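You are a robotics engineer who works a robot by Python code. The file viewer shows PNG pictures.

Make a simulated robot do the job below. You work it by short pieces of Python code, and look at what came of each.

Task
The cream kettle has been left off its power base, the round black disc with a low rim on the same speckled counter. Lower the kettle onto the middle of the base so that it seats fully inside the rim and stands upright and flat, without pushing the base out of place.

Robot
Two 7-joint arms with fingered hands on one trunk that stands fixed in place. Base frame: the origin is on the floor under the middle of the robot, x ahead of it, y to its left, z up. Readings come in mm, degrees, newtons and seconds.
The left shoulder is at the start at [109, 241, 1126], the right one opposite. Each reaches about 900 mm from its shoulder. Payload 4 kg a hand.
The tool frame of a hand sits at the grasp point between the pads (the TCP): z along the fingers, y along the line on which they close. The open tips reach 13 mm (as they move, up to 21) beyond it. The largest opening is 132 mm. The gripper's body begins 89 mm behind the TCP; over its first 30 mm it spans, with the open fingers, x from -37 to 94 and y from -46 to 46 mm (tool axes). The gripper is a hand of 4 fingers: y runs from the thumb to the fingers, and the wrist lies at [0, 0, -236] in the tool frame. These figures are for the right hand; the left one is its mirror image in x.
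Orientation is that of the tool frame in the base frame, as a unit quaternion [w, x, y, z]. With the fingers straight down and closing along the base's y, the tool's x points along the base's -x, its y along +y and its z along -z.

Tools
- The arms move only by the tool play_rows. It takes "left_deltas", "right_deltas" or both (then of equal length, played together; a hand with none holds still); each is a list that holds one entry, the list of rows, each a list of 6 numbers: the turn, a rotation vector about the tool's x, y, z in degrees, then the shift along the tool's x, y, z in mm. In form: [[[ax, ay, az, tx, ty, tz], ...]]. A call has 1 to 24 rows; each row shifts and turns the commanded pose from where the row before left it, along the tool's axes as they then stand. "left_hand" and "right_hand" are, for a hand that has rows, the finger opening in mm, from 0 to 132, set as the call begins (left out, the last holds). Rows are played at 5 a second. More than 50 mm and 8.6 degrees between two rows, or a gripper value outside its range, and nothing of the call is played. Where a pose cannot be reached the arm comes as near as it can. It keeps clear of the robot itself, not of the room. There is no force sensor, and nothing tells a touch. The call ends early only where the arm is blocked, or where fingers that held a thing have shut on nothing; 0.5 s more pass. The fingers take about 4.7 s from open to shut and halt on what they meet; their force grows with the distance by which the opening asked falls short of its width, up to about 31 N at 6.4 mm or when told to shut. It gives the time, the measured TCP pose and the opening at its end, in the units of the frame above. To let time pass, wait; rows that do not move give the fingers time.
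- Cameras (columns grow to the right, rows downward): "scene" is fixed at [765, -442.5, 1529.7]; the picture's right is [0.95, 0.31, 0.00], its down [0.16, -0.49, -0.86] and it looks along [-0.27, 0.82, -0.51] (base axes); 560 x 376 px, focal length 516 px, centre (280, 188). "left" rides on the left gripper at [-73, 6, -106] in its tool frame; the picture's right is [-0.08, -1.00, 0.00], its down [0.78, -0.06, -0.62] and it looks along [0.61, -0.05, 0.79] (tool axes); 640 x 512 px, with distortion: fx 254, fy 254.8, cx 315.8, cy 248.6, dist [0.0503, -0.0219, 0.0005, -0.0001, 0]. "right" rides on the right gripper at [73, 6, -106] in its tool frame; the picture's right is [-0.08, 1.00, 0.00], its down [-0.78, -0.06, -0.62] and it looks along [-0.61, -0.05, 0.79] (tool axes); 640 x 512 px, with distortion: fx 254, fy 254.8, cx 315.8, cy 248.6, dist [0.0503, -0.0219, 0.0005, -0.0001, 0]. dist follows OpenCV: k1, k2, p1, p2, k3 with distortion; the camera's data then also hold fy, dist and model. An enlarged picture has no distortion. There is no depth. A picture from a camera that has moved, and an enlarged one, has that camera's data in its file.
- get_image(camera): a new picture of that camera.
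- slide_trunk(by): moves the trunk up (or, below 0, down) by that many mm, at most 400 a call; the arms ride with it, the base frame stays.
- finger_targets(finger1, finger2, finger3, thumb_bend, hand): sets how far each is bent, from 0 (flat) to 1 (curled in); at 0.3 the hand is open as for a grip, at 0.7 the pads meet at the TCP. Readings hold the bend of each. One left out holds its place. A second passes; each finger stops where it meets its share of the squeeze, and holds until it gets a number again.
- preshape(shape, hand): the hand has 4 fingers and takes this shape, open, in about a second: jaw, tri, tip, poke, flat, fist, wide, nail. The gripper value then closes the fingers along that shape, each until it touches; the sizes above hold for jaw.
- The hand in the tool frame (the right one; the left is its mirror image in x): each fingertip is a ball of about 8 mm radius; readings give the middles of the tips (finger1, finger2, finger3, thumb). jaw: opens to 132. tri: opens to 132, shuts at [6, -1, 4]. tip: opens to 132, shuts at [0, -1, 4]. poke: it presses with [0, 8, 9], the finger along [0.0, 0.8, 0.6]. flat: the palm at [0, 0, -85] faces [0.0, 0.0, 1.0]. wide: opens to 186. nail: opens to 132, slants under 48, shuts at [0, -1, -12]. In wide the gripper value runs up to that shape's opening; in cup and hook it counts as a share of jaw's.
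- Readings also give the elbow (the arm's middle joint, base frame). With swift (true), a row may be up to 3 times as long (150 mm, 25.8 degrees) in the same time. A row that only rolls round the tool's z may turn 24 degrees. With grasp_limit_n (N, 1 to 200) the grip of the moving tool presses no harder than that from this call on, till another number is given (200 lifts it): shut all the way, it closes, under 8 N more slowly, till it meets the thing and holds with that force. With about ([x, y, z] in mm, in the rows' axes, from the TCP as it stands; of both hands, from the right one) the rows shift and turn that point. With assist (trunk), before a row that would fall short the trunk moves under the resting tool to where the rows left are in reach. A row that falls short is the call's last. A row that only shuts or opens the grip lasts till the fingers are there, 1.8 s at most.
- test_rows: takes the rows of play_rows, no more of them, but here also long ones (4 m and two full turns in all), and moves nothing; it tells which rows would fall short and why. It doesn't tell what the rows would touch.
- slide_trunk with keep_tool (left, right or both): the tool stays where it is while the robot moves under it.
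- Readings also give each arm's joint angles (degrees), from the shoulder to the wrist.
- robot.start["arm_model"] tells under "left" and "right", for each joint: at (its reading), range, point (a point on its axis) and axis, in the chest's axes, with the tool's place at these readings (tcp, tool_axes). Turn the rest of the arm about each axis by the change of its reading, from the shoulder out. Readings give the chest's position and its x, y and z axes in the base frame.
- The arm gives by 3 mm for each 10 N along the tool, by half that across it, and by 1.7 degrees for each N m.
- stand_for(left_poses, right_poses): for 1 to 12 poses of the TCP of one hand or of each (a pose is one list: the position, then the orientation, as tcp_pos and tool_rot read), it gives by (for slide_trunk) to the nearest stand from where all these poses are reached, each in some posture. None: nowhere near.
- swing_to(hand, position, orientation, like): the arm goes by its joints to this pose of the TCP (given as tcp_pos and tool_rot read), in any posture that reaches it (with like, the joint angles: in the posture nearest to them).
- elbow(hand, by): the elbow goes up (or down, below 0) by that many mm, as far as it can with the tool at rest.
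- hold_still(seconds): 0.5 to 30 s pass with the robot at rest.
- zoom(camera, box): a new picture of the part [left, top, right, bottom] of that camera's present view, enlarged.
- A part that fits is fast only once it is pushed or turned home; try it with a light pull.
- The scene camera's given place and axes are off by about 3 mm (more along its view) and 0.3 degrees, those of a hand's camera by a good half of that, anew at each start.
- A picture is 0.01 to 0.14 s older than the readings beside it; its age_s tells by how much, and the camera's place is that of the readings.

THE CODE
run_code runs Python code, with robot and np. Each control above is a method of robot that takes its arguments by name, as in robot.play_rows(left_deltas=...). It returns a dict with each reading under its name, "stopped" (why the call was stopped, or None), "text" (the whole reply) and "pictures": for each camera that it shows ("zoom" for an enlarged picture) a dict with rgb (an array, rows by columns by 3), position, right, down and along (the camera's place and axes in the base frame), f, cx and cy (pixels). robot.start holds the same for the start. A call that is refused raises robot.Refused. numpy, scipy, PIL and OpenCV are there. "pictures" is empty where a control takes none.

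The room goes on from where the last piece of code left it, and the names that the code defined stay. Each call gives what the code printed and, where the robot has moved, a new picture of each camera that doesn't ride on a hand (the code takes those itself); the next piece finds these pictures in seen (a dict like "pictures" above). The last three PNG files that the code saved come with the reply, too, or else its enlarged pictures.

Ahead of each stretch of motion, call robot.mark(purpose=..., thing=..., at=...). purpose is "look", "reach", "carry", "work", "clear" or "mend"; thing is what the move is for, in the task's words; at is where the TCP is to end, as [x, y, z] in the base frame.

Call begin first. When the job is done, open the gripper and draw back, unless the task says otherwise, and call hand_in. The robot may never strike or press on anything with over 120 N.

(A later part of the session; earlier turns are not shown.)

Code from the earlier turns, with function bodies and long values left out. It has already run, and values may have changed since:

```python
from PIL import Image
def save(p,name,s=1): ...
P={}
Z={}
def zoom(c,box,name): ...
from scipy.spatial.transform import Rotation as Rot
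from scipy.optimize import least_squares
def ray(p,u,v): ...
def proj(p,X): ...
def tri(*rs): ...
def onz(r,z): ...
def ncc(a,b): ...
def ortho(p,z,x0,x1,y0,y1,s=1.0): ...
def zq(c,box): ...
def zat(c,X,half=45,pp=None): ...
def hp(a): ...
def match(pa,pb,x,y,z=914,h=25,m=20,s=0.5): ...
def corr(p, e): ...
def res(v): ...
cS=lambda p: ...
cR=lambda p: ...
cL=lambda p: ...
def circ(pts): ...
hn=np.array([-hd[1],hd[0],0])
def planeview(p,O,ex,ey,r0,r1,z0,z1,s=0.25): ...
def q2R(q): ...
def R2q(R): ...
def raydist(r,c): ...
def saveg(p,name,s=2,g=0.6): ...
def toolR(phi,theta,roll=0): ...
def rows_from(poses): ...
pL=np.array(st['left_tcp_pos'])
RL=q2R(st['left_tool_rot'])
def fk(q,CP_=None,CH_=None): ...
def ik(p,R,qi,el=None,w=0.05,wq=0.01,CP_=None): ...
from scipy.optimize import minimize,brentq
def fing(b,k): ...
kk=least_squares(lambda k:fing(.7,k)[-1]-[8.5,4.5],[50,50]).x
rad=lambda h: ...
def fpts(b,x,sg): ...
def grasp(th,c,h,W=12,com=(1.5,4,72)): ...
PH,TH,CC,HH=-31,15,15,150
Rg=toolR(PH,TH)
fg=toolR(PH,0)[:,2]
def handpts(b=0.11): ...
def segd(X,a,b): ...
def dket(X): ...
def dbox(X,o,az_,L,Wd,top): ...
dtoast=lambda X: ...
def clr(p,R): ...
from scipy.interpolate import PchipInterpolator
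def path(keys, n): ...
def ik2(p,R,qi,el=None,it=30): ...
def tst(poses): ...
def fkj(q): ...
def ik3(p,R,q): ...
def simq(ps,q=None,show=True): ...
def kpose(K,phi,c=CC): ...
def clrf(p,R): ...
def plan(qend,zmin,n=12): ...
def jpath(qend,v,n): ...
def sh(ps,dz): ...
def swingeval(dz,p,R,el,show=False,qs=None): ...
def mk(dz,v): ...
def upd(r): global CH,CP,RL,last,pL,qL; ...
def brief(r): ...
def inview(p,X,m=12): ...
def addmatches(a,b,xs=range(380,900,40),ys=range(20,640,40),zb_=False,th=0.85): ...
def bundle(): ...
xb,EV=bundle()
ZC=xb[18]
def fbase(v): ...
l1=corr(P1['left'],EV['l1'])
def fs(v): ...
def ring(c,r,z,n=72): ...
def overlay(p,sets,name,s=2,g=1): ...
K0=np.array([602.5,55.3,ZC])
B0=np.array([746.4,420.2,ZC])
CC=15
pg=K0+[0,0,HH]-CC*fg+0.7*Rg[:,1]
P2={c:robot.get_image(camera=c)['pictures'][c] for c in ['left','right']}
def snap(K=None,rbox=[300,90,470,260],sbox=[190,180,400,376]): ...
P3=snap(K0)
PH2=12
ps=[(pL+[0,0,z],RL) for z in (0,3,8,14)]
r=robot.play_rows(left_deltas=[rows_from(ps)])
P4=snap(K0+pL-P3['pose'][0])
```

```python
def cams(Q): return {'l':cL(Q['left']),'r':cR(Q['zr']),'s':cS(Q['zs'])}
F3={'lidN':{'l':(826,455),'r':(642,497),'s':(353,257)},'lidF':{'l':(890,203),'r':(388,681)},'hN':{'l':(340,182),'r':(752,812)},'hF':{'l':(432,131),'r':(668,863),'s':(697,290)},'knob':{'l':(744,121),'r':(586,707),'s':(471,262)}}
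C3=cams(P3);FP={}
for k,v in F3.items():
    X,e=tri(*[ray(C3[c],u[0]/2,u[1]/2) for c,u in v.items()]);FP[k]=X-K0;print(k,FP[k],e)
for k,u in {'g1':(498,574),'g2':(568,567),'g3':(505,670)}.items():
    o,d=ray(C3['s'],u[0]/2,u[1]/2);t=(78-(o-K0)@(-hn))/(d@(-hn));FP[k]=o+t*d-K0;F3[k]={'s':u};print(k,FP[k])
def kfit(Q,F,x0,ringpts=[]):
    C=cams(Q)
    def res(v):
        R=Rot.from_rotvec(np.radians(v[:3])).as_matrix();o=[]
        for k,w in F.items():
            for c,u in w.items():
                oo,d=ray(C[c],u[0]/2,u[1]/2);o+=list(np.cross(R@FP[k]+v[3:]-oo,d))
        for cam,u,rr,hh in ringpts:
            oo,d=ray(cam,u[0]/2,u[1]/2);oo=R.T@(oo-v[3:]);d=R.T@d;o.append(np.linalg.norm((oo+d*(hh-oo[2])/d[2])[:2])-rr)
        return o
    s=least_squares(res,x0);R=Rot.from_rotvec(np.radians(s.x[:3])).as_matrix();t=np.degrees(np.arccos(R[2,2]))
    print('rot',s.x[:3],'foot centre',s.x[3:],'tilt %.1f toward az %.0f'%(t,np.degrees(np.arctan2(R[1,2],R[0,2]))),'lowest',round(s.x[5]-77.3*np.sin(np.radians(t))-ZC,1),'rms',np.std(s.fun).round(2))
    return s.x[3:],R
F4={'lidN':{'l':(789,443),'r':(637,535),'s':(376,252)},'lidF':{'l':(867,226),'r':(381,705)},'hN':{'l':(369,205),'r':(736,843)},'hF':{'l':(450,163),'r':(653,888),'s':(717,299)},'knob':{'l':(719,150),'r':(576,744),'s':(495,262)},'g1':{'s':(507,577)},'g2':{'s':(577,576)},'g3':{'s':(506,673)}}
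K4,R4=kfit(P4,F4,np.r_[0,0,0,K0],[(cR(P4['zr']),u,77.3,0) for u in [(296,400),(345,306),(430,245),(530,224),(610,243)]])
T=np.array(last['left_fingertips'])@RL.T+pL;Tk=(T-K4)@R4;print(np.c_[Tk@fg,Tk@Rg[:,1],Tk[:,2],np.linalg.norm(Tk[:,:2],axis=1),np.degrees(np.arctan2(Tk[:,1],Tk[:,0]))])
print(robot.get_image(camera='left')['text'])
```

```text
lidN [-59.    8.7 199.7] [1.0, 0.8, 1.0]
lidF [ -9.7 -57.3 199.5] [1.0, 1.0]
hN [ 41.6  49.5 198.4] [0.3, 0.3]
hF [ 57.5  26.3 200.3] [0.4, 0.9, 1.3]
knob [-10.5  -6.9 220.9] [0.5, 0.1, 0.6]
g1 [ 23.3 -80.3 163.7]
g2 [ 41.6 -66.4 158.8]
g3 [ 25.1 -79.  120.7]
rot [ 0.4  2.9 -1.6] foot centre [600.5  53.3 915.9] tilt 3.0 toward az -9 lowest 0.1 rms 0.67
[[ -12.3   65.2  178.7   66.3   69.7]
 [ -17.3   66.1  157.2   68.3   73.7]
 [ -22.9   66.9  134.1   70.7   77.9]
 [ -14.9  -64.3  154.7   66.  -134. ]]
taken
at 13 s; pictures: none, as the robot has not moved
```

```python
ps=[(pL+[0,0,z],RL) for z in (0,0,0,1.5,3.5,6)]
r=robot.play_rows(left_deltas=[rows_from(ps)],left_hand=60,grasp_limit_n=200);upd(r);brief(r)
def snap2(K,R,rbox=[300,90,470,260],sbox=[190,180,400,376]):
    Q={c:robot.get_image(camera=c)['pictures'][c] for c in ['left','right','scene']};Q['pose']=(pL.copy(),RL.copy())
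    Q['zr']=zq('right',rbox);Q['zs']=zq('scene',sbox);draw(Q,K,R);return Q
def draw(Q,K,R):
    S=[(ring([0,0],77.3,0)@R.T+K,(255,0,0)),(ring([0,0],60.5,196)@R.T+K,(0,255,0)),(np.array(list(FP.values()))@R.T+K,(255,0,255))]
    overlay(cL(Q['left']),S,'ov.png');overlay(cR(Q['zr']),S,'zr.png');overlay(cS(Q['zs']),S,'zs.png')
def carried(Q,K,R):
    p0,R0=Q['pose'];D=RL@R0.T;return D@(K-p0)+pL,D@R
P5=snap2(*carried(P4,K4,R4))
```

```text
None {'time_s': 14.6, 'left_tcp_pos': [589.7, 62.3, 1078.7], 'left_tool_rot': [0.583, 0.21, 0.767, -0.163], 'left_grip_width': 117.3, 'left_shape': 'wide', 'left_bend': [0.35, 0.35, 0.34, 0.36], 'left_fingertips': [[-23.8, 66.0, 6.9], [-0.3, 66.2, 6.0], [23.4, 66.6, 6.9], [-0.4, -62.6, 6.0]], 'left_joint angles': [92.5, 41.8, 57.6, 120.1, -18.5, 48.2, 23.4], 'left_elbow': [325.8, 449.5, 1295.9], "left joints allow a turn about the tool's z of": [190.0, -240.0], 'chest position': [31.2, 0.8, 1300.1]}
at 15 s; pictures: scene, ov.png, zr.png, zs.png
```

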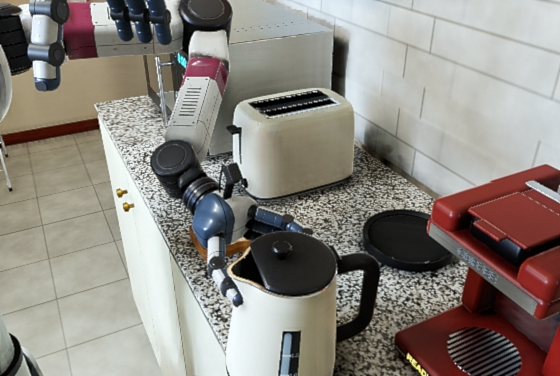

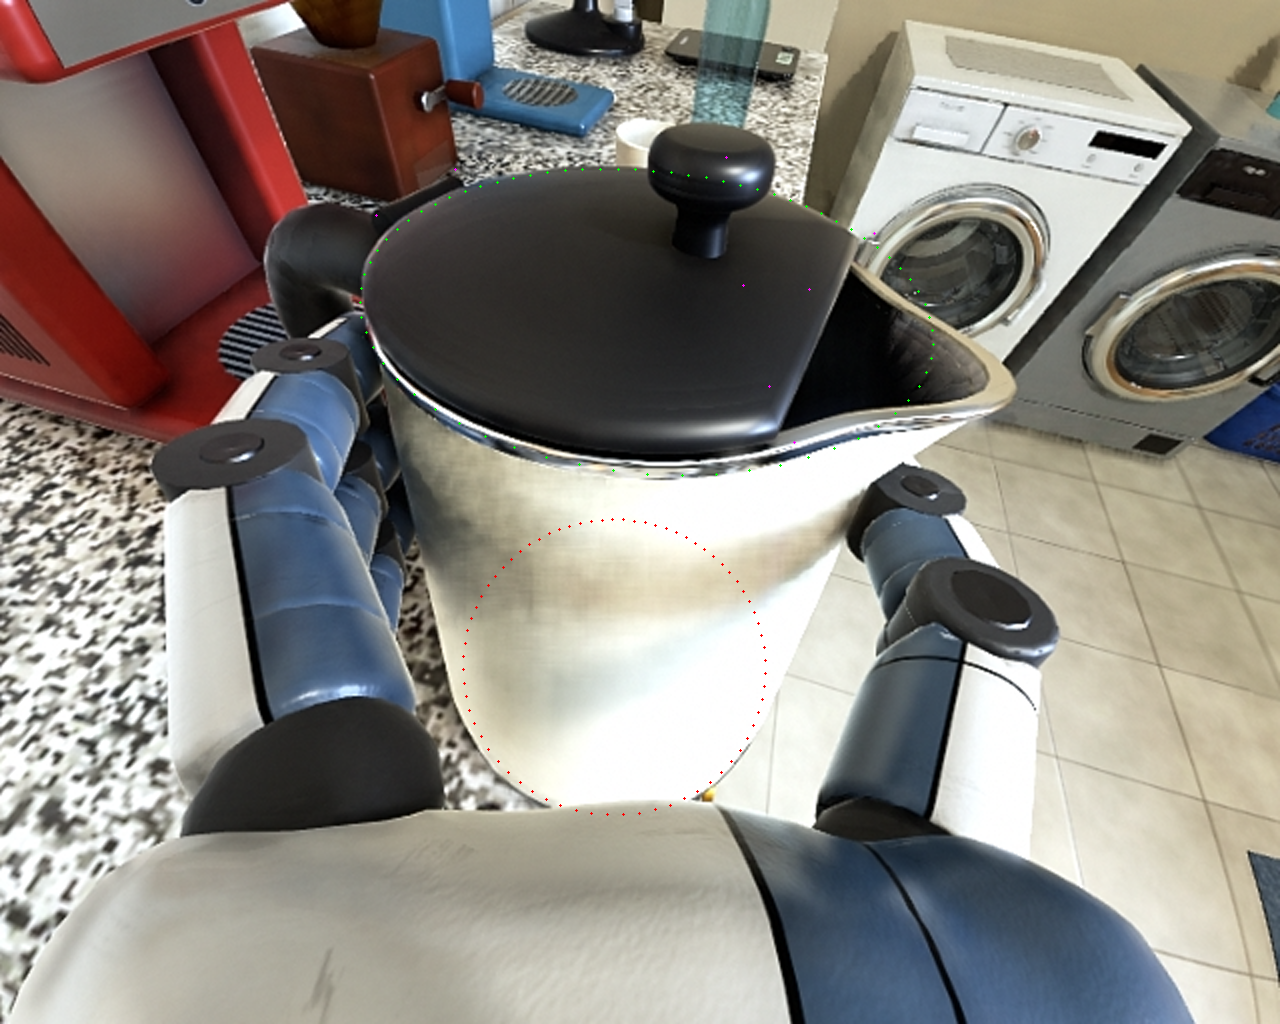

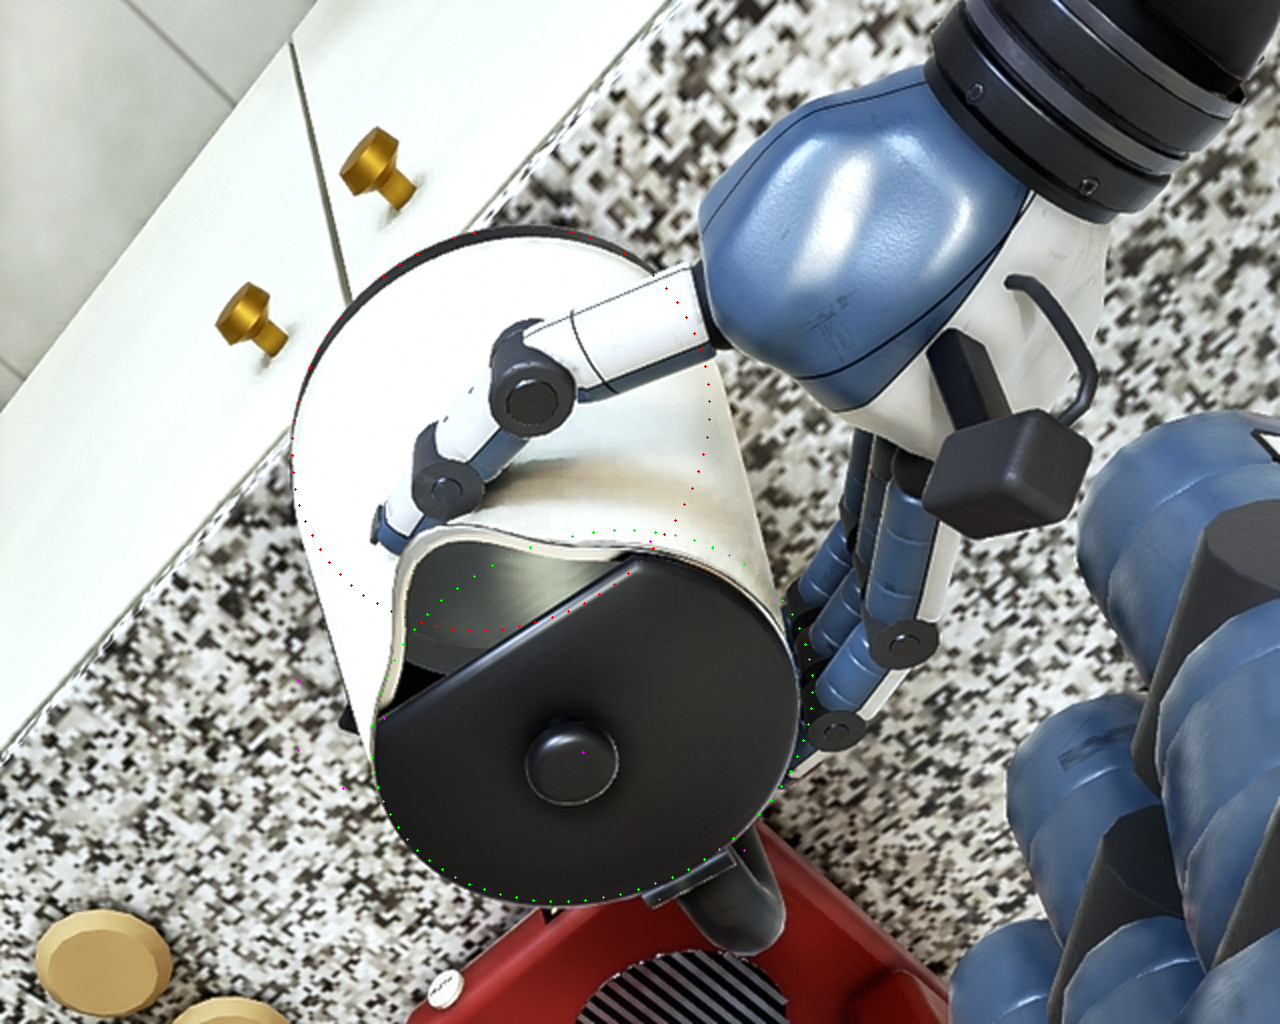

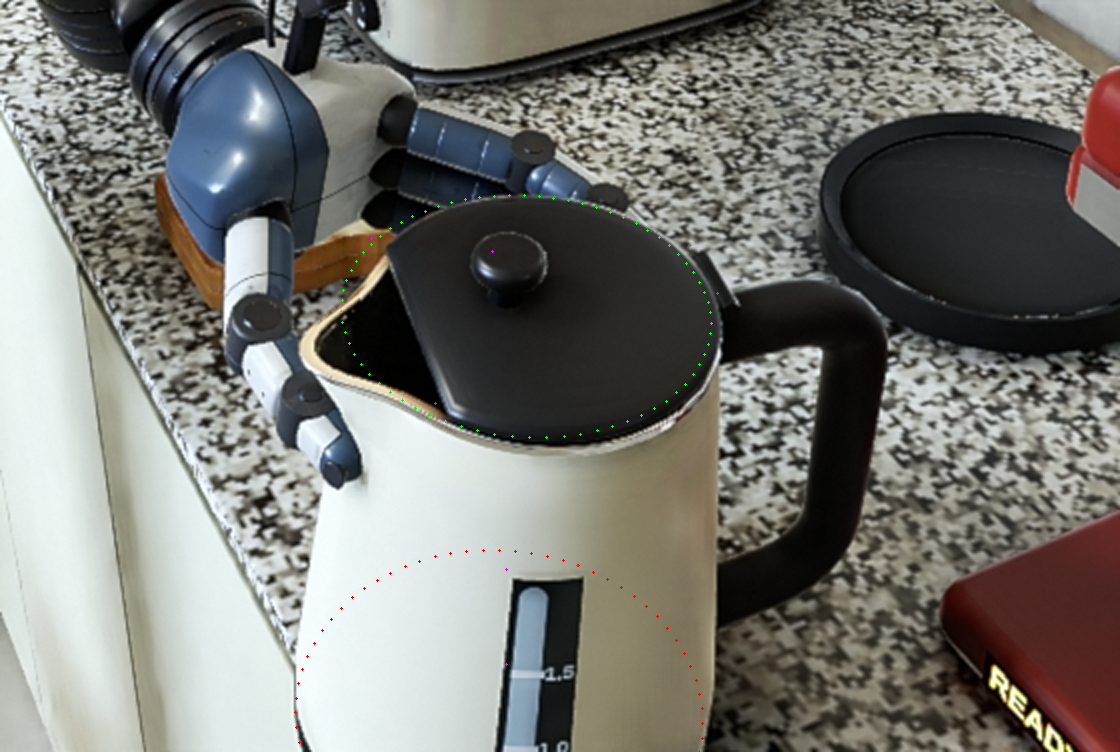

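```python
F5={'lidN':{'l':(777,438),'r':(634,554),'s':(389,251)},'lidF':{'l':(857,239),'r':(377,718)},'hN':{'l':(384,220),'r':(730,857)},'hF':{'l':(459,182),'r':(648,901),'s':(729,303)},'knob':{'l':(711,167),'r':(572,762),'s':(509,262)},'g1':{'s':(513,579)},'g2':{'s':(583,579)},'g3':{'s':(509,673)}}
K5,R5=kfit(P5,F5,np.r_[0,0,0,K0],[(cR(P5['zr']),u,77.3,0) for u in [(296,400),(345,306),(430,245),(530,224),(610,241)]])
T=np.array(last['left_fingertips'])@RL.T+pL;Tk=(T-K5)@R5;print(np.c_[Tk@fg,Tk@Rg[:,1],Tk[:,2],np.linalg.norm(Tk[:,:2],axis=1),np.degrees(np.arctan2(Tk[:,1],Tk[:,0]))])
saveg(zq('scene',[205,265,275,325]),'t.png',2,1)
saveg(zq('left',[100,90,260,320]),'t2.png',2,.7)
```

```text
rot [ 0.7  4.4 -2. ] foot centre [599.4  53.3 917.9] tilt 4.5 toward az -10 lowest 0.1 rms 0.82
[[ -15.8   63.3  182.9   65.2   73.1]
 [ -21.3   63.8  160.    67.2   77.5]
 [ -25.1   64.5  136.6   69.2   80.2]
 [ -16.3  -64.9  157.2   66.9 -135.1]]
at 15 s; pictures: t.png, t2.png
```

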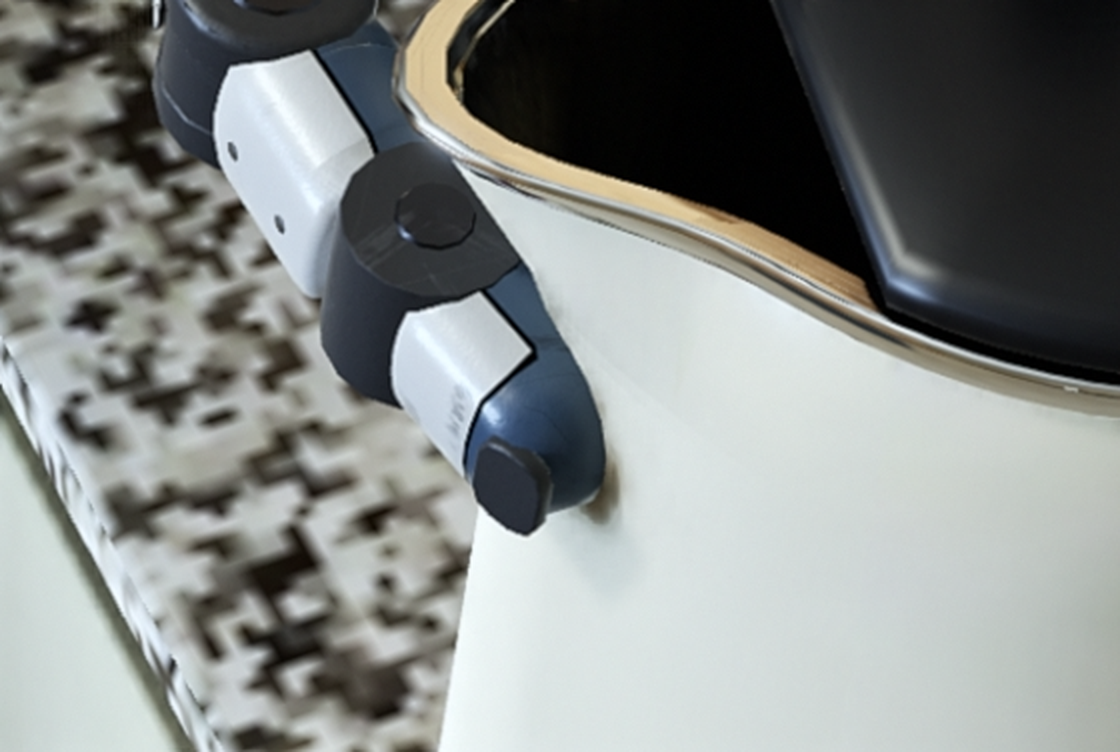

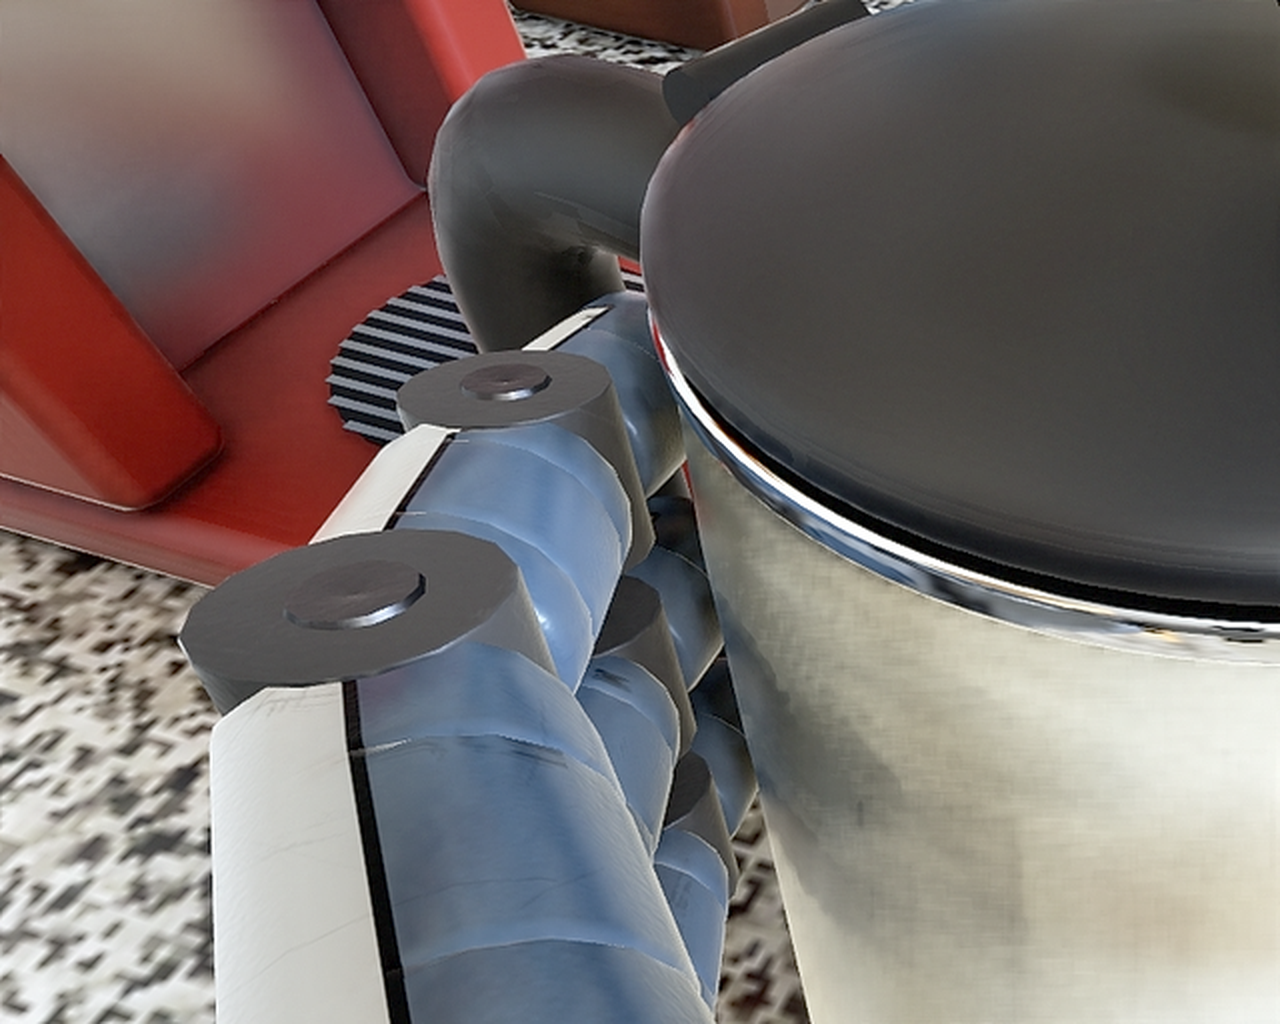

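```python
def interp(a,b,n,ease=False):
    rv=Rot.from_matrix(b[1]@a[1].T).as_rotvec();T=np.linspace(0,1,n+1)
    if ease:T=T*T*(3-2*T)
    return [(a[0]+(b[0]-a[0])*t,Rot.from_rotvec(rv*t).as_matrix()@a[1]) for t in T]
up=np.array([0,0,1.]);ax_=np.cross(R5[:,2],up);D=Rot.from_rotvec(ax_/np.linalg.norm(ax_)*np.arcsin(np.linalg.norm(ax_))).as_matrix()
dl=R5[:,2]*R5[2,2]-up;dl/=np.linalg.norm(dl);edge=K5+77.3*dl
pn=D@(pL-edge)+edge+[0,0,-2.5];print(edge,pn-pL,D@(K5-edge)+edge)
robot.mark(purpose='mend',thing='cream kettle',at=[float(x) for x in pn])
r=robot.play_rows(left_deltas=[rows_from(interp((pL,RL),(pn,D@RL),4))]);upd(r);brief(r)
r=robot.play_rows(left_deltas=[[[0,0,0,0,0,0]]],left_hand=152);upd(r);brief(r)
P6=snap2(D@(K5-edge)+edge,D@R5)
```

```text
[675.2  39.4 911.8] [-12.6   2.3 -10. ] [599.2  53.3 911.8]
None {'time_s': 15.9, 'left_tcp_pos': [575.9, 66.3, 1072.0], 'left_tool_rot': [0.616, 0.212, 0.741, -0.161], 'left_grip_width': 116.7, 'left_shape': 'wide', 'left_bend': [0.35, 0.35, 0.34, 0.36], 'left_fingertips': [[-23.8, 66.0, 6.9], [-0.3, 66.2, 6.0], [22.9, 67.2, 6.2], [-0.4, -62.6, 6.0]], 'left_joint angles': [86.7, 43.2, 58.9, 121.0, -28.0, 52.3, 24.1], 'left_elbow': [316.4, 456.8, 1269.8], "left joints allow a turn about the tool's z of": [210.0, -240.0], 'chest position': [30.6, 0.8, 1300.4]}
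None {'time_s': 17.4, 'left_tcp_pos': [576.8, 65.9, 1071.2], 'left_tool_rot': [0.616, 0.214, 0.742, -0.158], 'left_grip_width': 149.6, 'left_shape': 'wide', 'left_bend': [0.21, 0.21, 0.22, 0.17], 'left_fingertips': [[-22.7, 84.8, -1.5], [-0.9, 83.0, -0.2], [22.7, 83.5, -0.5], [-0.5, -85.6, -2.7]], 'left_joint angles': [86.8, 43.1, 58.8, 121.1, -27.9, 52.4, 23.8], 'left_elbow': [316.4, 456.8, 1269.8], "left joints allow a turn about the tool's z of": [210.0, -240.0], 'chest position': [31.1, -0.2, 1300.8]}
at 17 s; pictures: scene, ov.png, zr.png, zs.png
```

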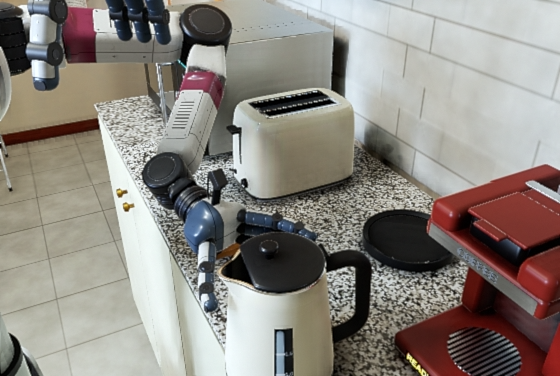

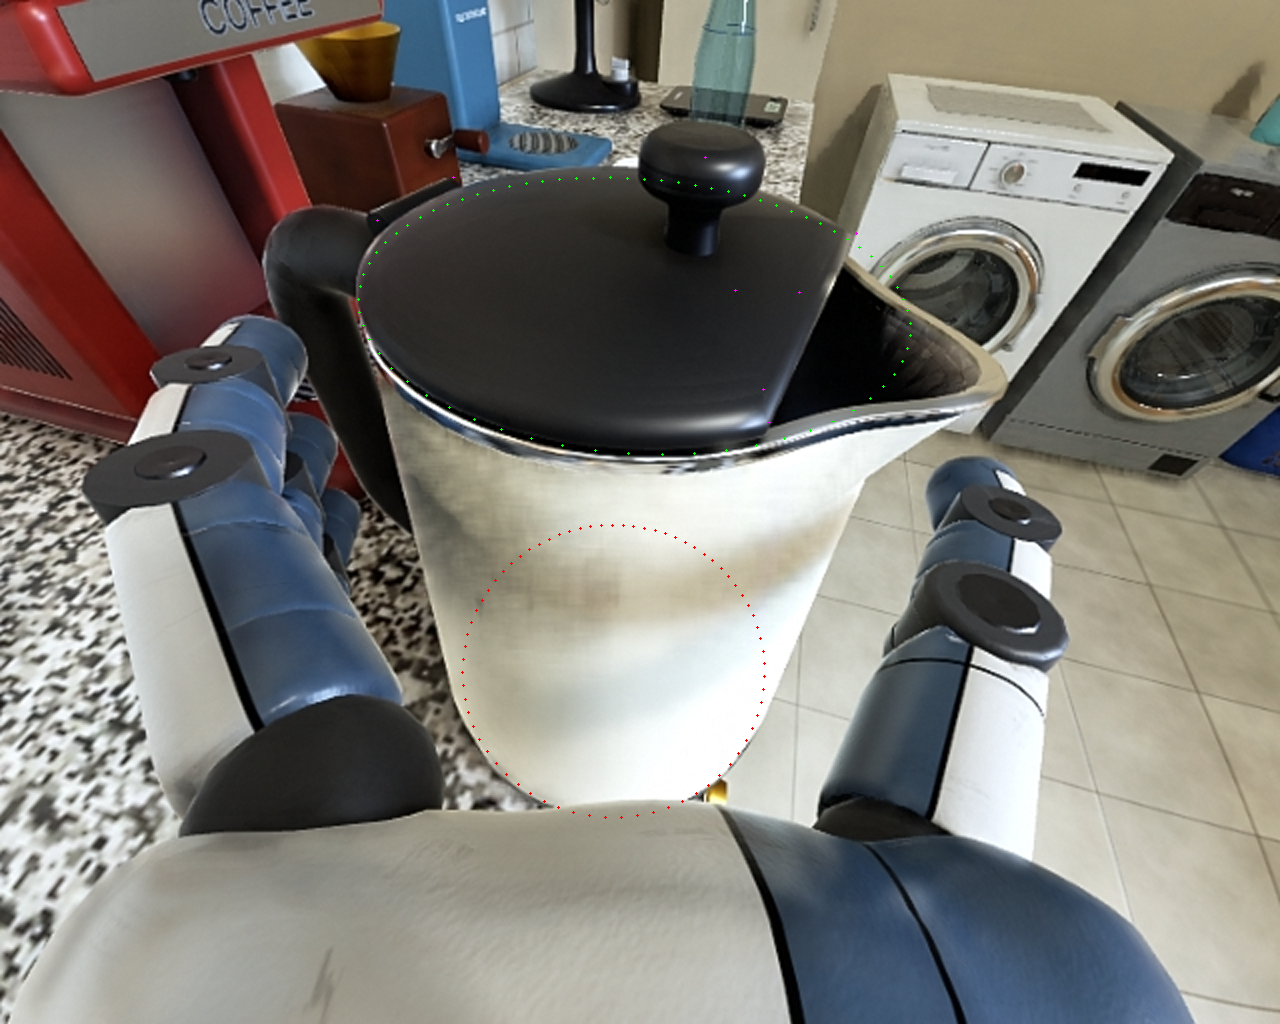

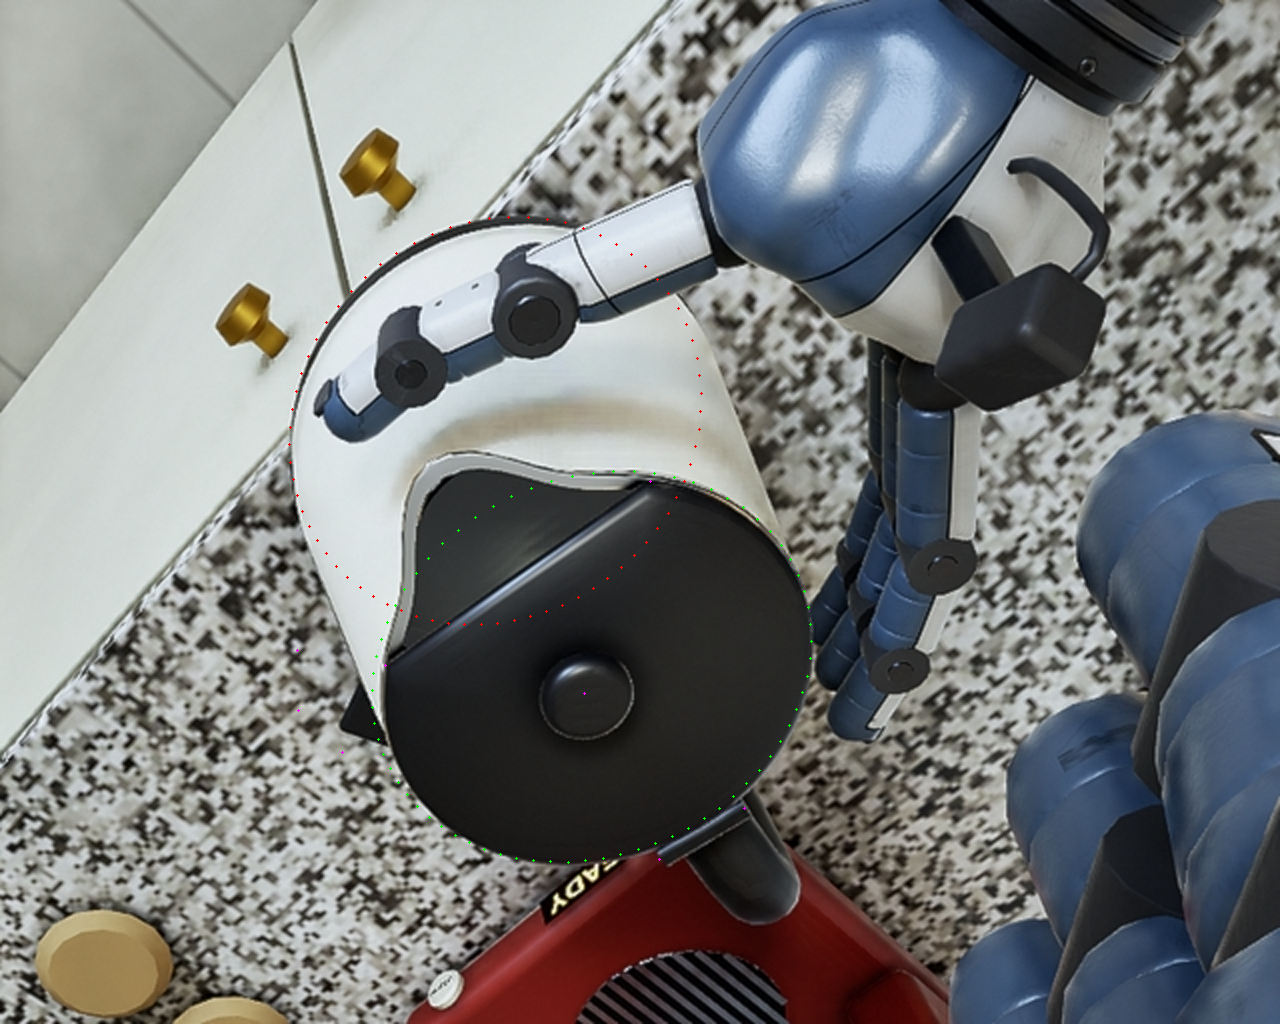

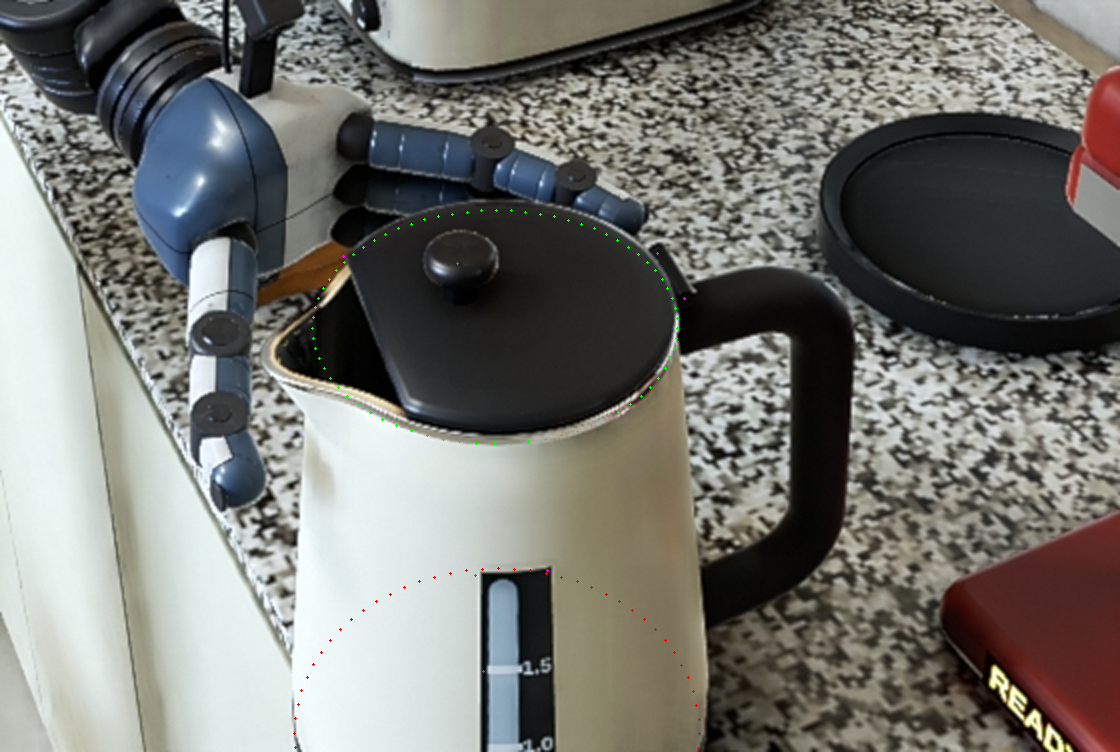

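```python
F6={'lidN':{'l':(765,429),'r':(648,485),'s':(346,255)},'lidF':{'l':(848,235),'r':(388,664)},'hN':{'l':(376,221),'r':(745,808)},'hF':{'l':(452,183),'r':(662,856),'s':(686,293)},'knob':{'l':(701,165),'r':(586,695),'s':(461,262)},'g1':{'s':(482,573)},'g2':{'s':(551,567)},'g3':{'s':(488,669)}}
K6,R6=kfit(P6,F6,np.r_[0,0,0,K0],[(cR(P6['zr']),u,77.3,0) for u in [(293,400),(345,292),(430,234),(520,215)]])
K00=K0.copy();K0=np.r_[K6[:2],ZC];AZ=37.4+np.degrees(Rot.from_matrix(R6).as_rotvec()[2]);az=np.radians(AZ);hd=np.array([np.cos(az),np.sin(az),0]);hn=np.array([-hd[1],hd[0],0]);print(K0,AZ)
HC=np.array([(58,177),(80,178.5),(100,179),(112,174),(119,165),(121.7,150),(126.2,80),(126.5,62),(121,49),(108,41),(75,34)],float)
def handle_pts(K,R,a=9.3,b=14):
    s=np.r_[0,np.cumsum(np.linalg.norm(np.diff(HC,axis=0),axis=1))];I=PchipInterpolator(s,HC);o=[]
    h0=np.array([np.cos(np.radians(37.4)),np.sin(np.radians(37.4)),0]);n0=np.cross(up,h0)
    for t in np.arange(0,s[-1],12):
        c=I(t);d=I(t,1);d/=np.linalg.norm(d)
        for w in np.linspace(0,2*np.pi,20,endpoint=False):
            q=c+a*np.cos(w)*np.array([-d[1],d[0]]);o.append(q[0]*h0+q[1]*up+b*np.sin(w)*n0)
    return np.array(o)@R.T+K
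R6u=Rot.from_euler('z',AZ-37.4,degrees=True).as_matrix()
overlay(l1,[(handle_pts(K00,np.eye(3)),(0,255,0))],'a.png',3);Image.open('a.png').crop((400,0,900,720)).save('a.png')
overlay(cR(P6['zr']),[(handle_pts(K0,R6u)[:140],(0,255,0))],'b.png',4);Image.open('b.png').crop((1200,1450,1800,1950)).save('b.png')
overlay(cS(P6['zs']),[(handle_pts(K0,R6u),(0,255,0))],'c.png',4);Image.open('c.png').crop((1250,450,1850,1300)).save('c.png')
print('coffee corner',onz(ray(l1,388/2,386/2),ZC),tri(ray(l1,388/2,352/2),ray(cS(Z['zc']),583/2,607/2)))
```

```text
rot [-0.4  0.2 -1.6] foot centre [598.8  52.9 911.5] tilt 0.4 toward az 59 lowest -0.8 rms 0.52
[598.8  52.9 911.7] 35.81909072433263
coffee corner [759.3 151.2 911.7] (array([757.1, 144.4, 941.6]), [2.6, 2.6])
at 17 s; pictures: a.png, b.png, c.png
```

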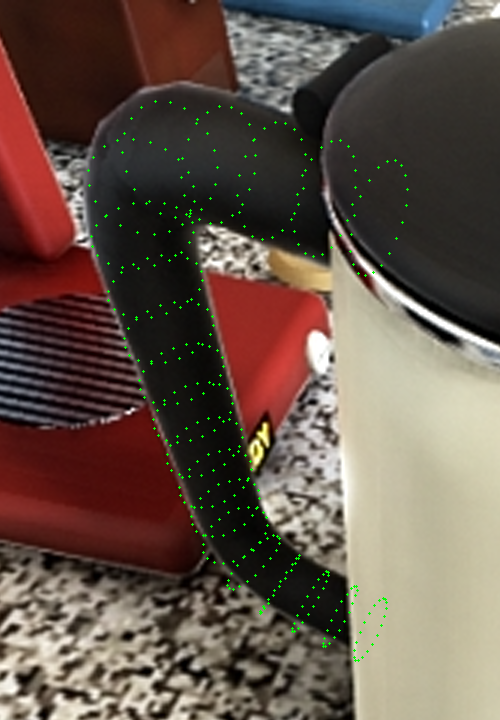

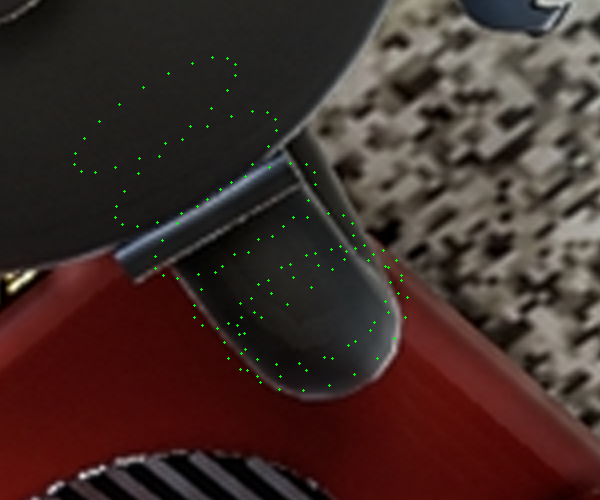

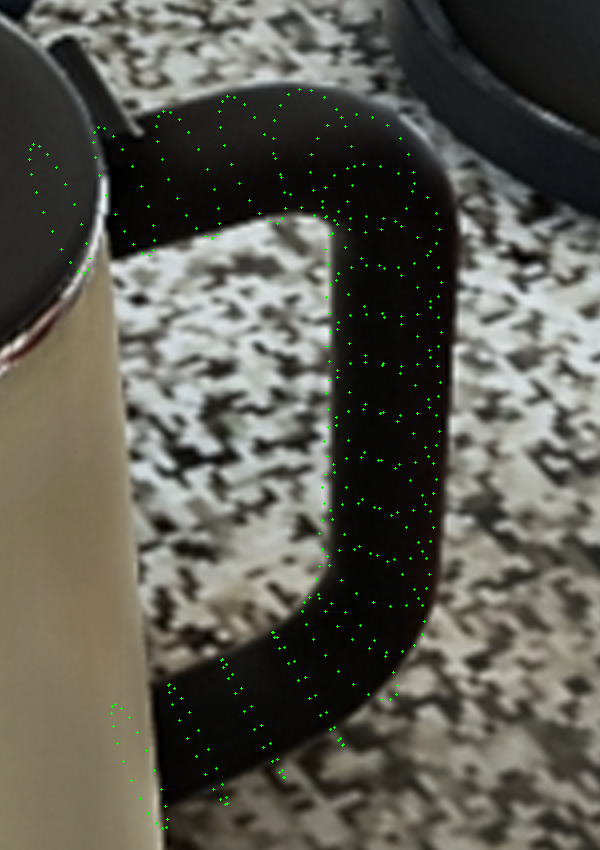

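```python
K0=np.array([599.2,53.4,ZC]);AZ=35.3;az=np.radians(AZ);hd=np.array([np.cos(az),np.sin(az),0]);hn=np.array([-hd[1],hd[0],0]);RO=-39
def kp(r_,lat,h,K=None,a=None):
    K=K0 if K is None else K;a=np.radians(AZ if a is None else a);return K+r_*np.array([np.cos(a),np.sin(a),0])+lat*np.array([-np.sin(a),np.cos(a),0])+[0,0,h]
def angs(R):
    ph=np.degrees(np.arctan2(R[1,2],R[0,2]));th=np.degrees(np.arcsin(-R[2,2]));return ph,th,np.degrees(Rot.from_matrix(toolR(ph,th).T@R).as_rotvec()[2])
def path2(keys,n):
    T=[k[0] for k in keys];Vv=np.array([np.r_[k[1],k[2:]] for k in keys]);I=PchipInterpolator(T,Vv)
    return [(v[:3],toolR(*v[3:])) for v in I(np.linspace(T[0],T[-1],n+1))]
def b_of(op): return brentq(lambda b:fing(b,kk)[-1,0]-(op/2+8.5),0,0.9)
def dket2(X,K=None,a=None):
    K=K0 if K is None else K
    Y=X-K;h=Y[:,2];dr=np.linalg.norm(Y[:,:2],axis=1)-rad(np.clip(h,0,200));dz=h-205
    d=np.where((dr>0)&(dz>0),np.hypot(dr,dz),np.maximum(dr,dz))
    d=np.minimum(d,segd(X,kp(-50,0,160,K,a),kp(-68,0,190,K,a))-14)
    dh=np.min([segd(X,kp(p[0],0,p[1],K,a),kp(q[0],0,q[1],K,a)) for p,q in zip(HC[:-1],HC[1:])],0)-11.3
    return d,dh
def clr2(p,R,op,K=None,a=None):
    Q,rr=handpts(b_of(op));X=Q@R.T+p;d,dh=dket2(X,K,a)
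    cf=dbox(X,np.array([752,148]),45,300,-175,945);ch=np.maximum(dbox(X,np.array([770,163]),45,300,-180,1200),1112-X[:,2]);cp=dbox(X,np.array([850,245]),45,200,-175,1200)
    return [round((x-rr).min()) for x in (d,dh,np.minimum(np.minimum(cf,ch),cp),dtoast(X),X[:,2]-ZC)]
print(angs(RL),(pL-K0)@hd,(pL-K0)@hn)
keys=[(0,pL,*angs(RL)),(.3,kp(-5,88,153),-40,7,-8),(.65,kp(68,100,135),-50,3,-26),(1,kp(131,48,116),AZ-90,0,RO)]
G1=path2(keys,14);G1[0]=(pL,RL)
for i,(p,R) in enumerate(G1):print(i,p,clr2(p,R,max(90,150-28*.2*(i+1))))
ins=[(kp(131,l,116),toolR(AZ-90,0,RO)) for l in (10,-20,-46)]
for p,R in ins:print(clr2(p,R,90))
for op,h in [(70,119),(50,122),(30,125),(0,128)]:print(op,clr2(kp(131,-46,h),R,op))
A2=135
car=[(kp(131,-46,128+45,K0+(B0-K0)*t,AZ+(A2-AZ)*t),toolR(AZ+(A2-AZ)*t-90,0,RO-4)) for t in np.linspace(0,1,9)]
end=[(kp(131,-46,128+14,B0,A2),toolR(A2-90,0,RO)),(kp(131,70,116+14,B0,A2),toolR(A2-90,0,RO))]
allp=G1[::2]+ins+car+end;print(tst(allp))
for (p,R),o in zip(allp,simq(allp,qL,show=False)):print(p,o[0].round(),o[1][3].round(),clr2(p,R,0)[2:4],round((dtoast(np.linspace(o[1][3],o[1][5],10))-55).min()))
```

```text
(np.float64(-30.473944654988582), np.float64(11.05728856925318), np.float64(1.702204405880869)) -11.058261713001844 23.14573066219258
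0 [ 576.8   65.9 1071.2] [7, 30, 141, 221, 126]
1 [ 562.7   80.4 1070.3] [10, 45, 151, 199, 125]
2 [ 552.8   94.3 1068.9] [14, 58, 159, 178, 120]
3 [ 546.7  107.5 1067.2] [17, 69, 163, 157, 115]
4 [ 544.3  119.9 1065.1] [19, 77, 165, 137, 109]
5 [ 546.6  132.7 1062.6] [19, 83, 162, 116, 103]
6 [ 554.9  146.8 1059.2] [16, 88, 155, 94, 96]
7 [ 567.2  160.  1055.3] [15, 88, 144, 73, 89]
8 [ 581.5  169.9 1051.1] [14, 83, 132, 60, 82]
9 [ 595.6  174.3 1047.1] [12, 75, 120, 58, 75]
10 [ 609.3  174.3 1043.3] [10, 65, 107, 64, 69]
11 [ 624.6  174.  1039.5] [9, 54, 92, 73, 64]
12 [ 641.3  173.1 1035.6] [10, 45, 79, 85, 58]
13 [ 659.3  171.3 1031.7] [14, 35, 71, 99, 53]
14 [ 678.4  168.3 1027.7] [21, 27, 52, 114, 48]
[14, 9, 30, 152, 48]
[13, 7, 27, 182, 48]
[7, 6, 28, 208, 48]
70 [7, 4, 35, 208, 51]
50 [7, 3, 40, 208, 54]
30 [8, 1, 45, 208, 57]
0 [8, -1, 50, 208, 60]
every row is in reach
[ 576.8   65.9 1071.2] [ 87.  43.  59. 121. -28.  52.  24.] [ 318.  457. 1269.] [191, 221] 93
[ 552.8   94.3 1068.9] [ 84.  52.  59. 123. -40.  45.  32.] [ 281.  495. 1261.] [204, 178] 81
[ 544.3  119.9 1065.1] [ 80.  59.  62. 122. -54.  36.  46.] [ 247.  520. 1252.] [206, 137] 68
[ 554.9  146.8 1059.2] [ 76.  63.  67. 115. -77.  28.  73.] [ 226.  533. 1244.] [192, 94] 42
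[ 581.5  169.9 1051.1] [  78.   61.   64.  104. -103.   29.  109.] [ 236.  527. 1248.] [164, 60] 5
[ 609.3  174.3 1043.3] [  81.   55.   60.   94. -113.   36.  129.] [ 262.  509. 1250.] [135, 64] -12
[ 641.3  173.1 1035.6] [  81.   49.   57.   83. -117.   42.  143.] [ 290.  483. 1246.] [102, 85] -16
[ 678.4  168.3 1027.7] [  80.   41.   55.   71. -119.   48.  155.] [ 318.  449. 1236.] [64, 114] -2
[ 700.3  137.3 1027.7] [  79.   36.   56.   66. -117.   47.  156.] [ 335.  423. 1229.] [62, 152] 21
[ 717.7  112.8 1027.7] [  78.   32.   57.   61. -117.   46.  158.] [ 347.  399. 1223.] [50, 182] 42
[ 732.7   91.6 1027.7] [  78.   27.   57.   56. -116.   45.  159.] [ 357.  376. 1217.] [41, 208] 58
[ 732.7   91.6 1084.7] [  85.   32.   57.   66. -115.   40.  163.] [ 354.  399. 1257.] [24, 208] 73
[ 739.7  165.3 1084.7] [  82.   42.   65.   74. -104.   32.  147.] [ 322.  448. 1249.] [10, 157] 34
[ 741.   236.  1084.7] [ 77.  49.  73.  81. -86.  28. 126.] [ 288.  483. 1236.] [56, 116] 5
[ 737.3  302.3 1084.7] [ 75.  55.  75.  86. -65.  32. 104.] [ 264.  504. 1235.] [104, 85] -13
[ 729.7  363.4 1084.7] [ 75.  58.  74.  89. -48.  40.  90.] [ 249.  516. 1239.] [150, 66] -21
[ 719.4  418.6 1084.7] [ 75.  59.  74.  91. -37.  50.  82.] [ 242.  521. 1241.] [196, 57] -26
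[ 707.8  467.3 1084.7] [ 75.  59.  75.  91. -28.  60.  76.] [ 242.  521. 1239.] [235, 58] -25
[ 696.3  509.5 1084.7] [ 74.  58.  76.  89. -20.  70.  73.] [ 250.  515. 1236.] [250, 58] -20
[ 686.3  545.4 1084.7] [ 73.  54.  78.  83. -13.  78.  70.] [ 265.  502. 1230.] [260, 50] -16
[ 686.3  545.4 1053.7] [ 71.  52.  76.  79. -14.  78.  70.] [ 271.  493. 1217.] [261, 49] -29
[ 604.3  463.3 1041.7] [ 68.  54.  74. 101. -17.  98.  69.] [ 258.  500. 1207.] [262, 54] 21
at 17 s; pictures: scene
```

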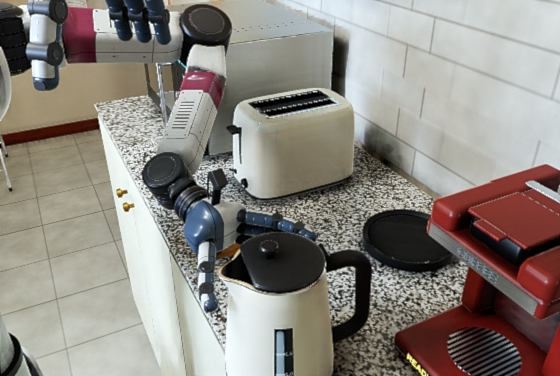

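```python
zt=cS(Z['zhandl']);o_=onz(ray(zt,420/2,720/2),ZC);o2=onz(ray(zt,760/2,632/2),ZC);u_=(o2-o_)/np.linalg.norm(o2-o_);print(o_,o2,np.degrees(np.arctan2(u_[1],u_[0])))
Image.fromarray(planeview(zt,o_,u_,up,-120,300,-10,300,0.5)).save('pv.png')
l0=corr(P['left'],EV['l']);print('lever',tri(ray(zt,295/2,432/2),ray(l0,412/2,622/2)))
def raise_elbow(q,by):
    p,R,pts,J=fkj(q);z=pts[3][2]+by;q=q.copy()
    for _ in range(200):
        _,_,pts,J=fkj(q);n=np.linalg.svd(J)[2][-1];g=fkj(q+.1*n)[2][3][2]-pts[3][2]
        if pts[3][2]>z or abs(g)<0.005:break
        q=ik3(p,R,q+np.sign(g)*n)[0]
    return q
for by in (30,50,60):
    q=raise_elbow(qL,by);o=simq(allp,q,show=False);print(by,q.round(),o[0][1][3])
    print([round((dtoast(np.linspace(x[1][3],x[1][5],10))-55).min()) for x in o]);print(o[10][0].round(),o[11][0].round(),o[-2][0].round(),o[-1][0].round(),max(x[2] for x in o))
```

```text
[426.8 475.8 911.7] [589.  632.7 911.7] 44.069783012461286
lever (array([ 355.7,  487.2, 1071.4]), [2.4, 2.4])
30 [ 94.  39.  50. 121. -29.  56.  32.] [ 332.5  439.8 1300.1]
[111, 89, 71, 42, 6, -8, -7, 8, 33, 53, 70, 86, 47, 18, -1, -12, -18, -17, -12, -4, -19, 21]
[  81.   25.   49.   56. -109.   49.  158.] [  88.   29.   49.   66. -108.   44.  161.] [79. 50. 63. 79. -9. 79. 76.] [ 77.  52.  62. 101. -11. 100.  75.] 0.03725023815329972
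50 [ 98.  36.  44. 121. -29.  58.  37.] [ 341.7  425.  1321. ]
[125, 98, 75, 44, 8, -3, 1, 16, 42, 61, 78, 95, 57, 26, 8, -6, -11, -11, -6, 4, -11, 24]
[  83.   24.   44.   56. -104.   51.  157.] [  91.   27.   44.   66. -103.   47.  160.] [83. 48. 55. 79. -6. 80. 79.] [ 82.  50.  55. 101.  -7. 101.  79.] 0.19176906408914068
60 [100.  34.  42. 121. -29.  59.  39.] [ 345.3  418.1 1329.4]
[132, 102, 77, 45, 10, -1, 4, 20, 46, 64, 82, 99, 61, 30, 12, -3, -9, -9, -3, 7, -8, 25]
[  83.   23.   42.   56. -102.   52.  156.] [  92.   27.   42.   66. -101.   48.  159.] [85. 47. 53. 79. -4. 80. 81.] [ 84.  49.  52. 101.  -6. 101.  81.] 0.1304201053181177
at 17 s; pictures: pv.png
```

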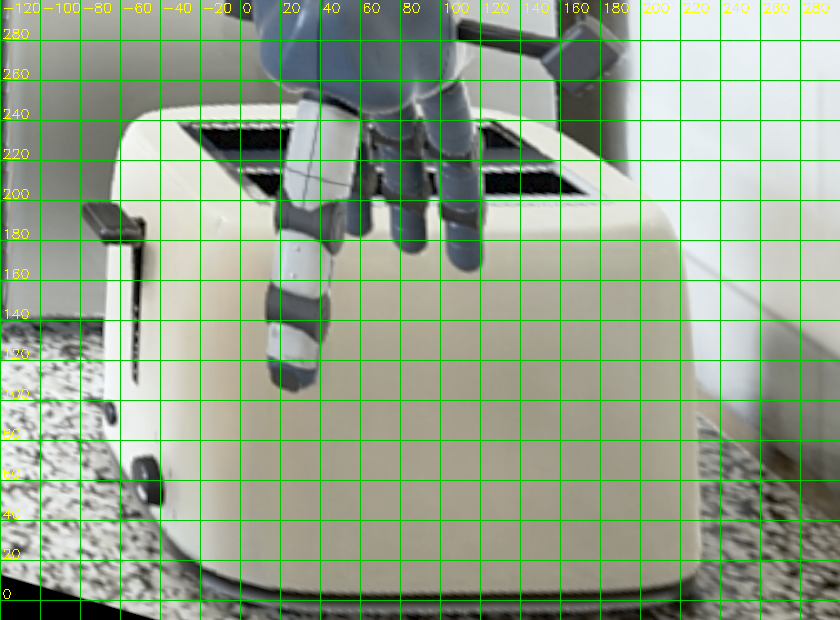

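```python
v_=np.cross(up,u_)
def dtoast(X):
    d=dbox(X,(o_-7*u_+20*v_)[:2],44,235,118,1079)-20
    return np.minimum(d,segd(X,np.array([360,485,1071.]),np.array([330,505,1071.]))-15)
def arm_clr(x): return round((dtoast(np.linspace(x[1][3],x[1][5],20))-46).min())
keys=[(0,pL,*angs(RL)),(.3,kp(-5,88,153),-35,12,-8),(.65,kp(68,101,135),-42,10,-26),(1,kp(131,44,116),AZ-90,0,RO)]
G1=path2(keys,14);G1[0]=(pL,RL)
print([clr2(p,R,max(90,150-28*.2*(i+1)))[0] for i,(p,R) in enumerate(G1)])
for A2 in (140,150):
  fa=lambda t:AZ+(A2-AZ)*(1-(1-t)**1.5)
  car=[(kp(131,-46,128+45,K0+(B0-K0)*t,fa(t)),toolR(fa(t)-90,0,RO-4)) for t in np.linspace(0,1,9)]
  end=[(kp(131,-46,128+14,B0,A2),toolR(A2-90,0,RO)),(kp(131,60,116+14,B0,A2),toolR(A2-90,0,RO))]
  allp=G1[::2]+ins+car+end
  for by in (0,55):
    q=raise_elbow(qL,by);o=simq(allp,q,show=False);print(A2,by,[arm_clr(x) for x in o]);print(o[10][0].round(),o[11][0].round(),o[-2][0].round(),o[-1][0].round(),round(max(x[2] for x in o)))
  print([clr2(p,R,0)[2:4] for p,R in car+end],tst(allp))
```

```text
[7, 9, 12, 13, 13, 11, 8, 5, 5, 5, 4, 4, 7, 13, 20]
140 0 [130, 117, 105, 86, 58, 40, 26, 30, 51, 71, 89, 102, 49, 38, 40, 44, 44, 42, 34, 23, 12, 38]
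[  76.   28.   62.   56. -121.   44.  161.] [  83.   33.   62.   66. -120.   38.  165.] [ 64.  50.  87.  80. -16.  83.  64.] [ 61.  51.  85.  97. -18. 102.  63.] 0
140 55 [167, 150, 128, 101, 73, 51, 39, 46, 69, 89, 107, 123, 73, 55, 53, 55, 57, 55, 50, 40, 28, 60]
[  81.   25.   48.   56. -108.   49.  157.] [  89.   29.   48.   66. -106.   45.  161.] [78. 48. 64. 80. -6. 85. 74.] [ 76.  48.  63.  97.  -7. 104.  75.] 0
[[24, 208], [27, 146], [83, 112], [139, 101], [188, 103], [214, 108], [228, 96], [242, 87], [254, 74], [254, 64], [248, 71]] every row is in reach
150 0 [130, 117, 105, 86, 58, 40, 26, 30, 51, 71, 89, 102, 46, 42, 47, 51, 52, 51, 48, 38, 30, 49]
[  76.   28.   62.   56. -121.   44.  161.] [  83.   33.   62.   66. -120.   38.  165.] [ 63.  46.  90.  78. -13.  95.  62.] [ 60.  42.  88.  91. -15. 112.  61.] 0
150 55 [167, 150, 128, 101, 73, 51, 39, 46, 69, 89, 107, 123, 72, 59, 62, 68, 71, 70, 66, 58, 47, 76]
[  81.   25.   48.   56. -108.   49.  157.] [  89.   29.   48.   66. -106.   45.  161.] [76. 44. 68. 78. -0. 96. 72.] [ 74.  40.  68.  91.   0. 114.  73.] 0
[[24, 208], [31, 144], [91, 115], [150, 113], [198, 124], [211, 112], [222, 104], [226, 96], [233, 82], [233, 78], [213, 103]] every row is in reach
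at 17 s; pictures: scene
```

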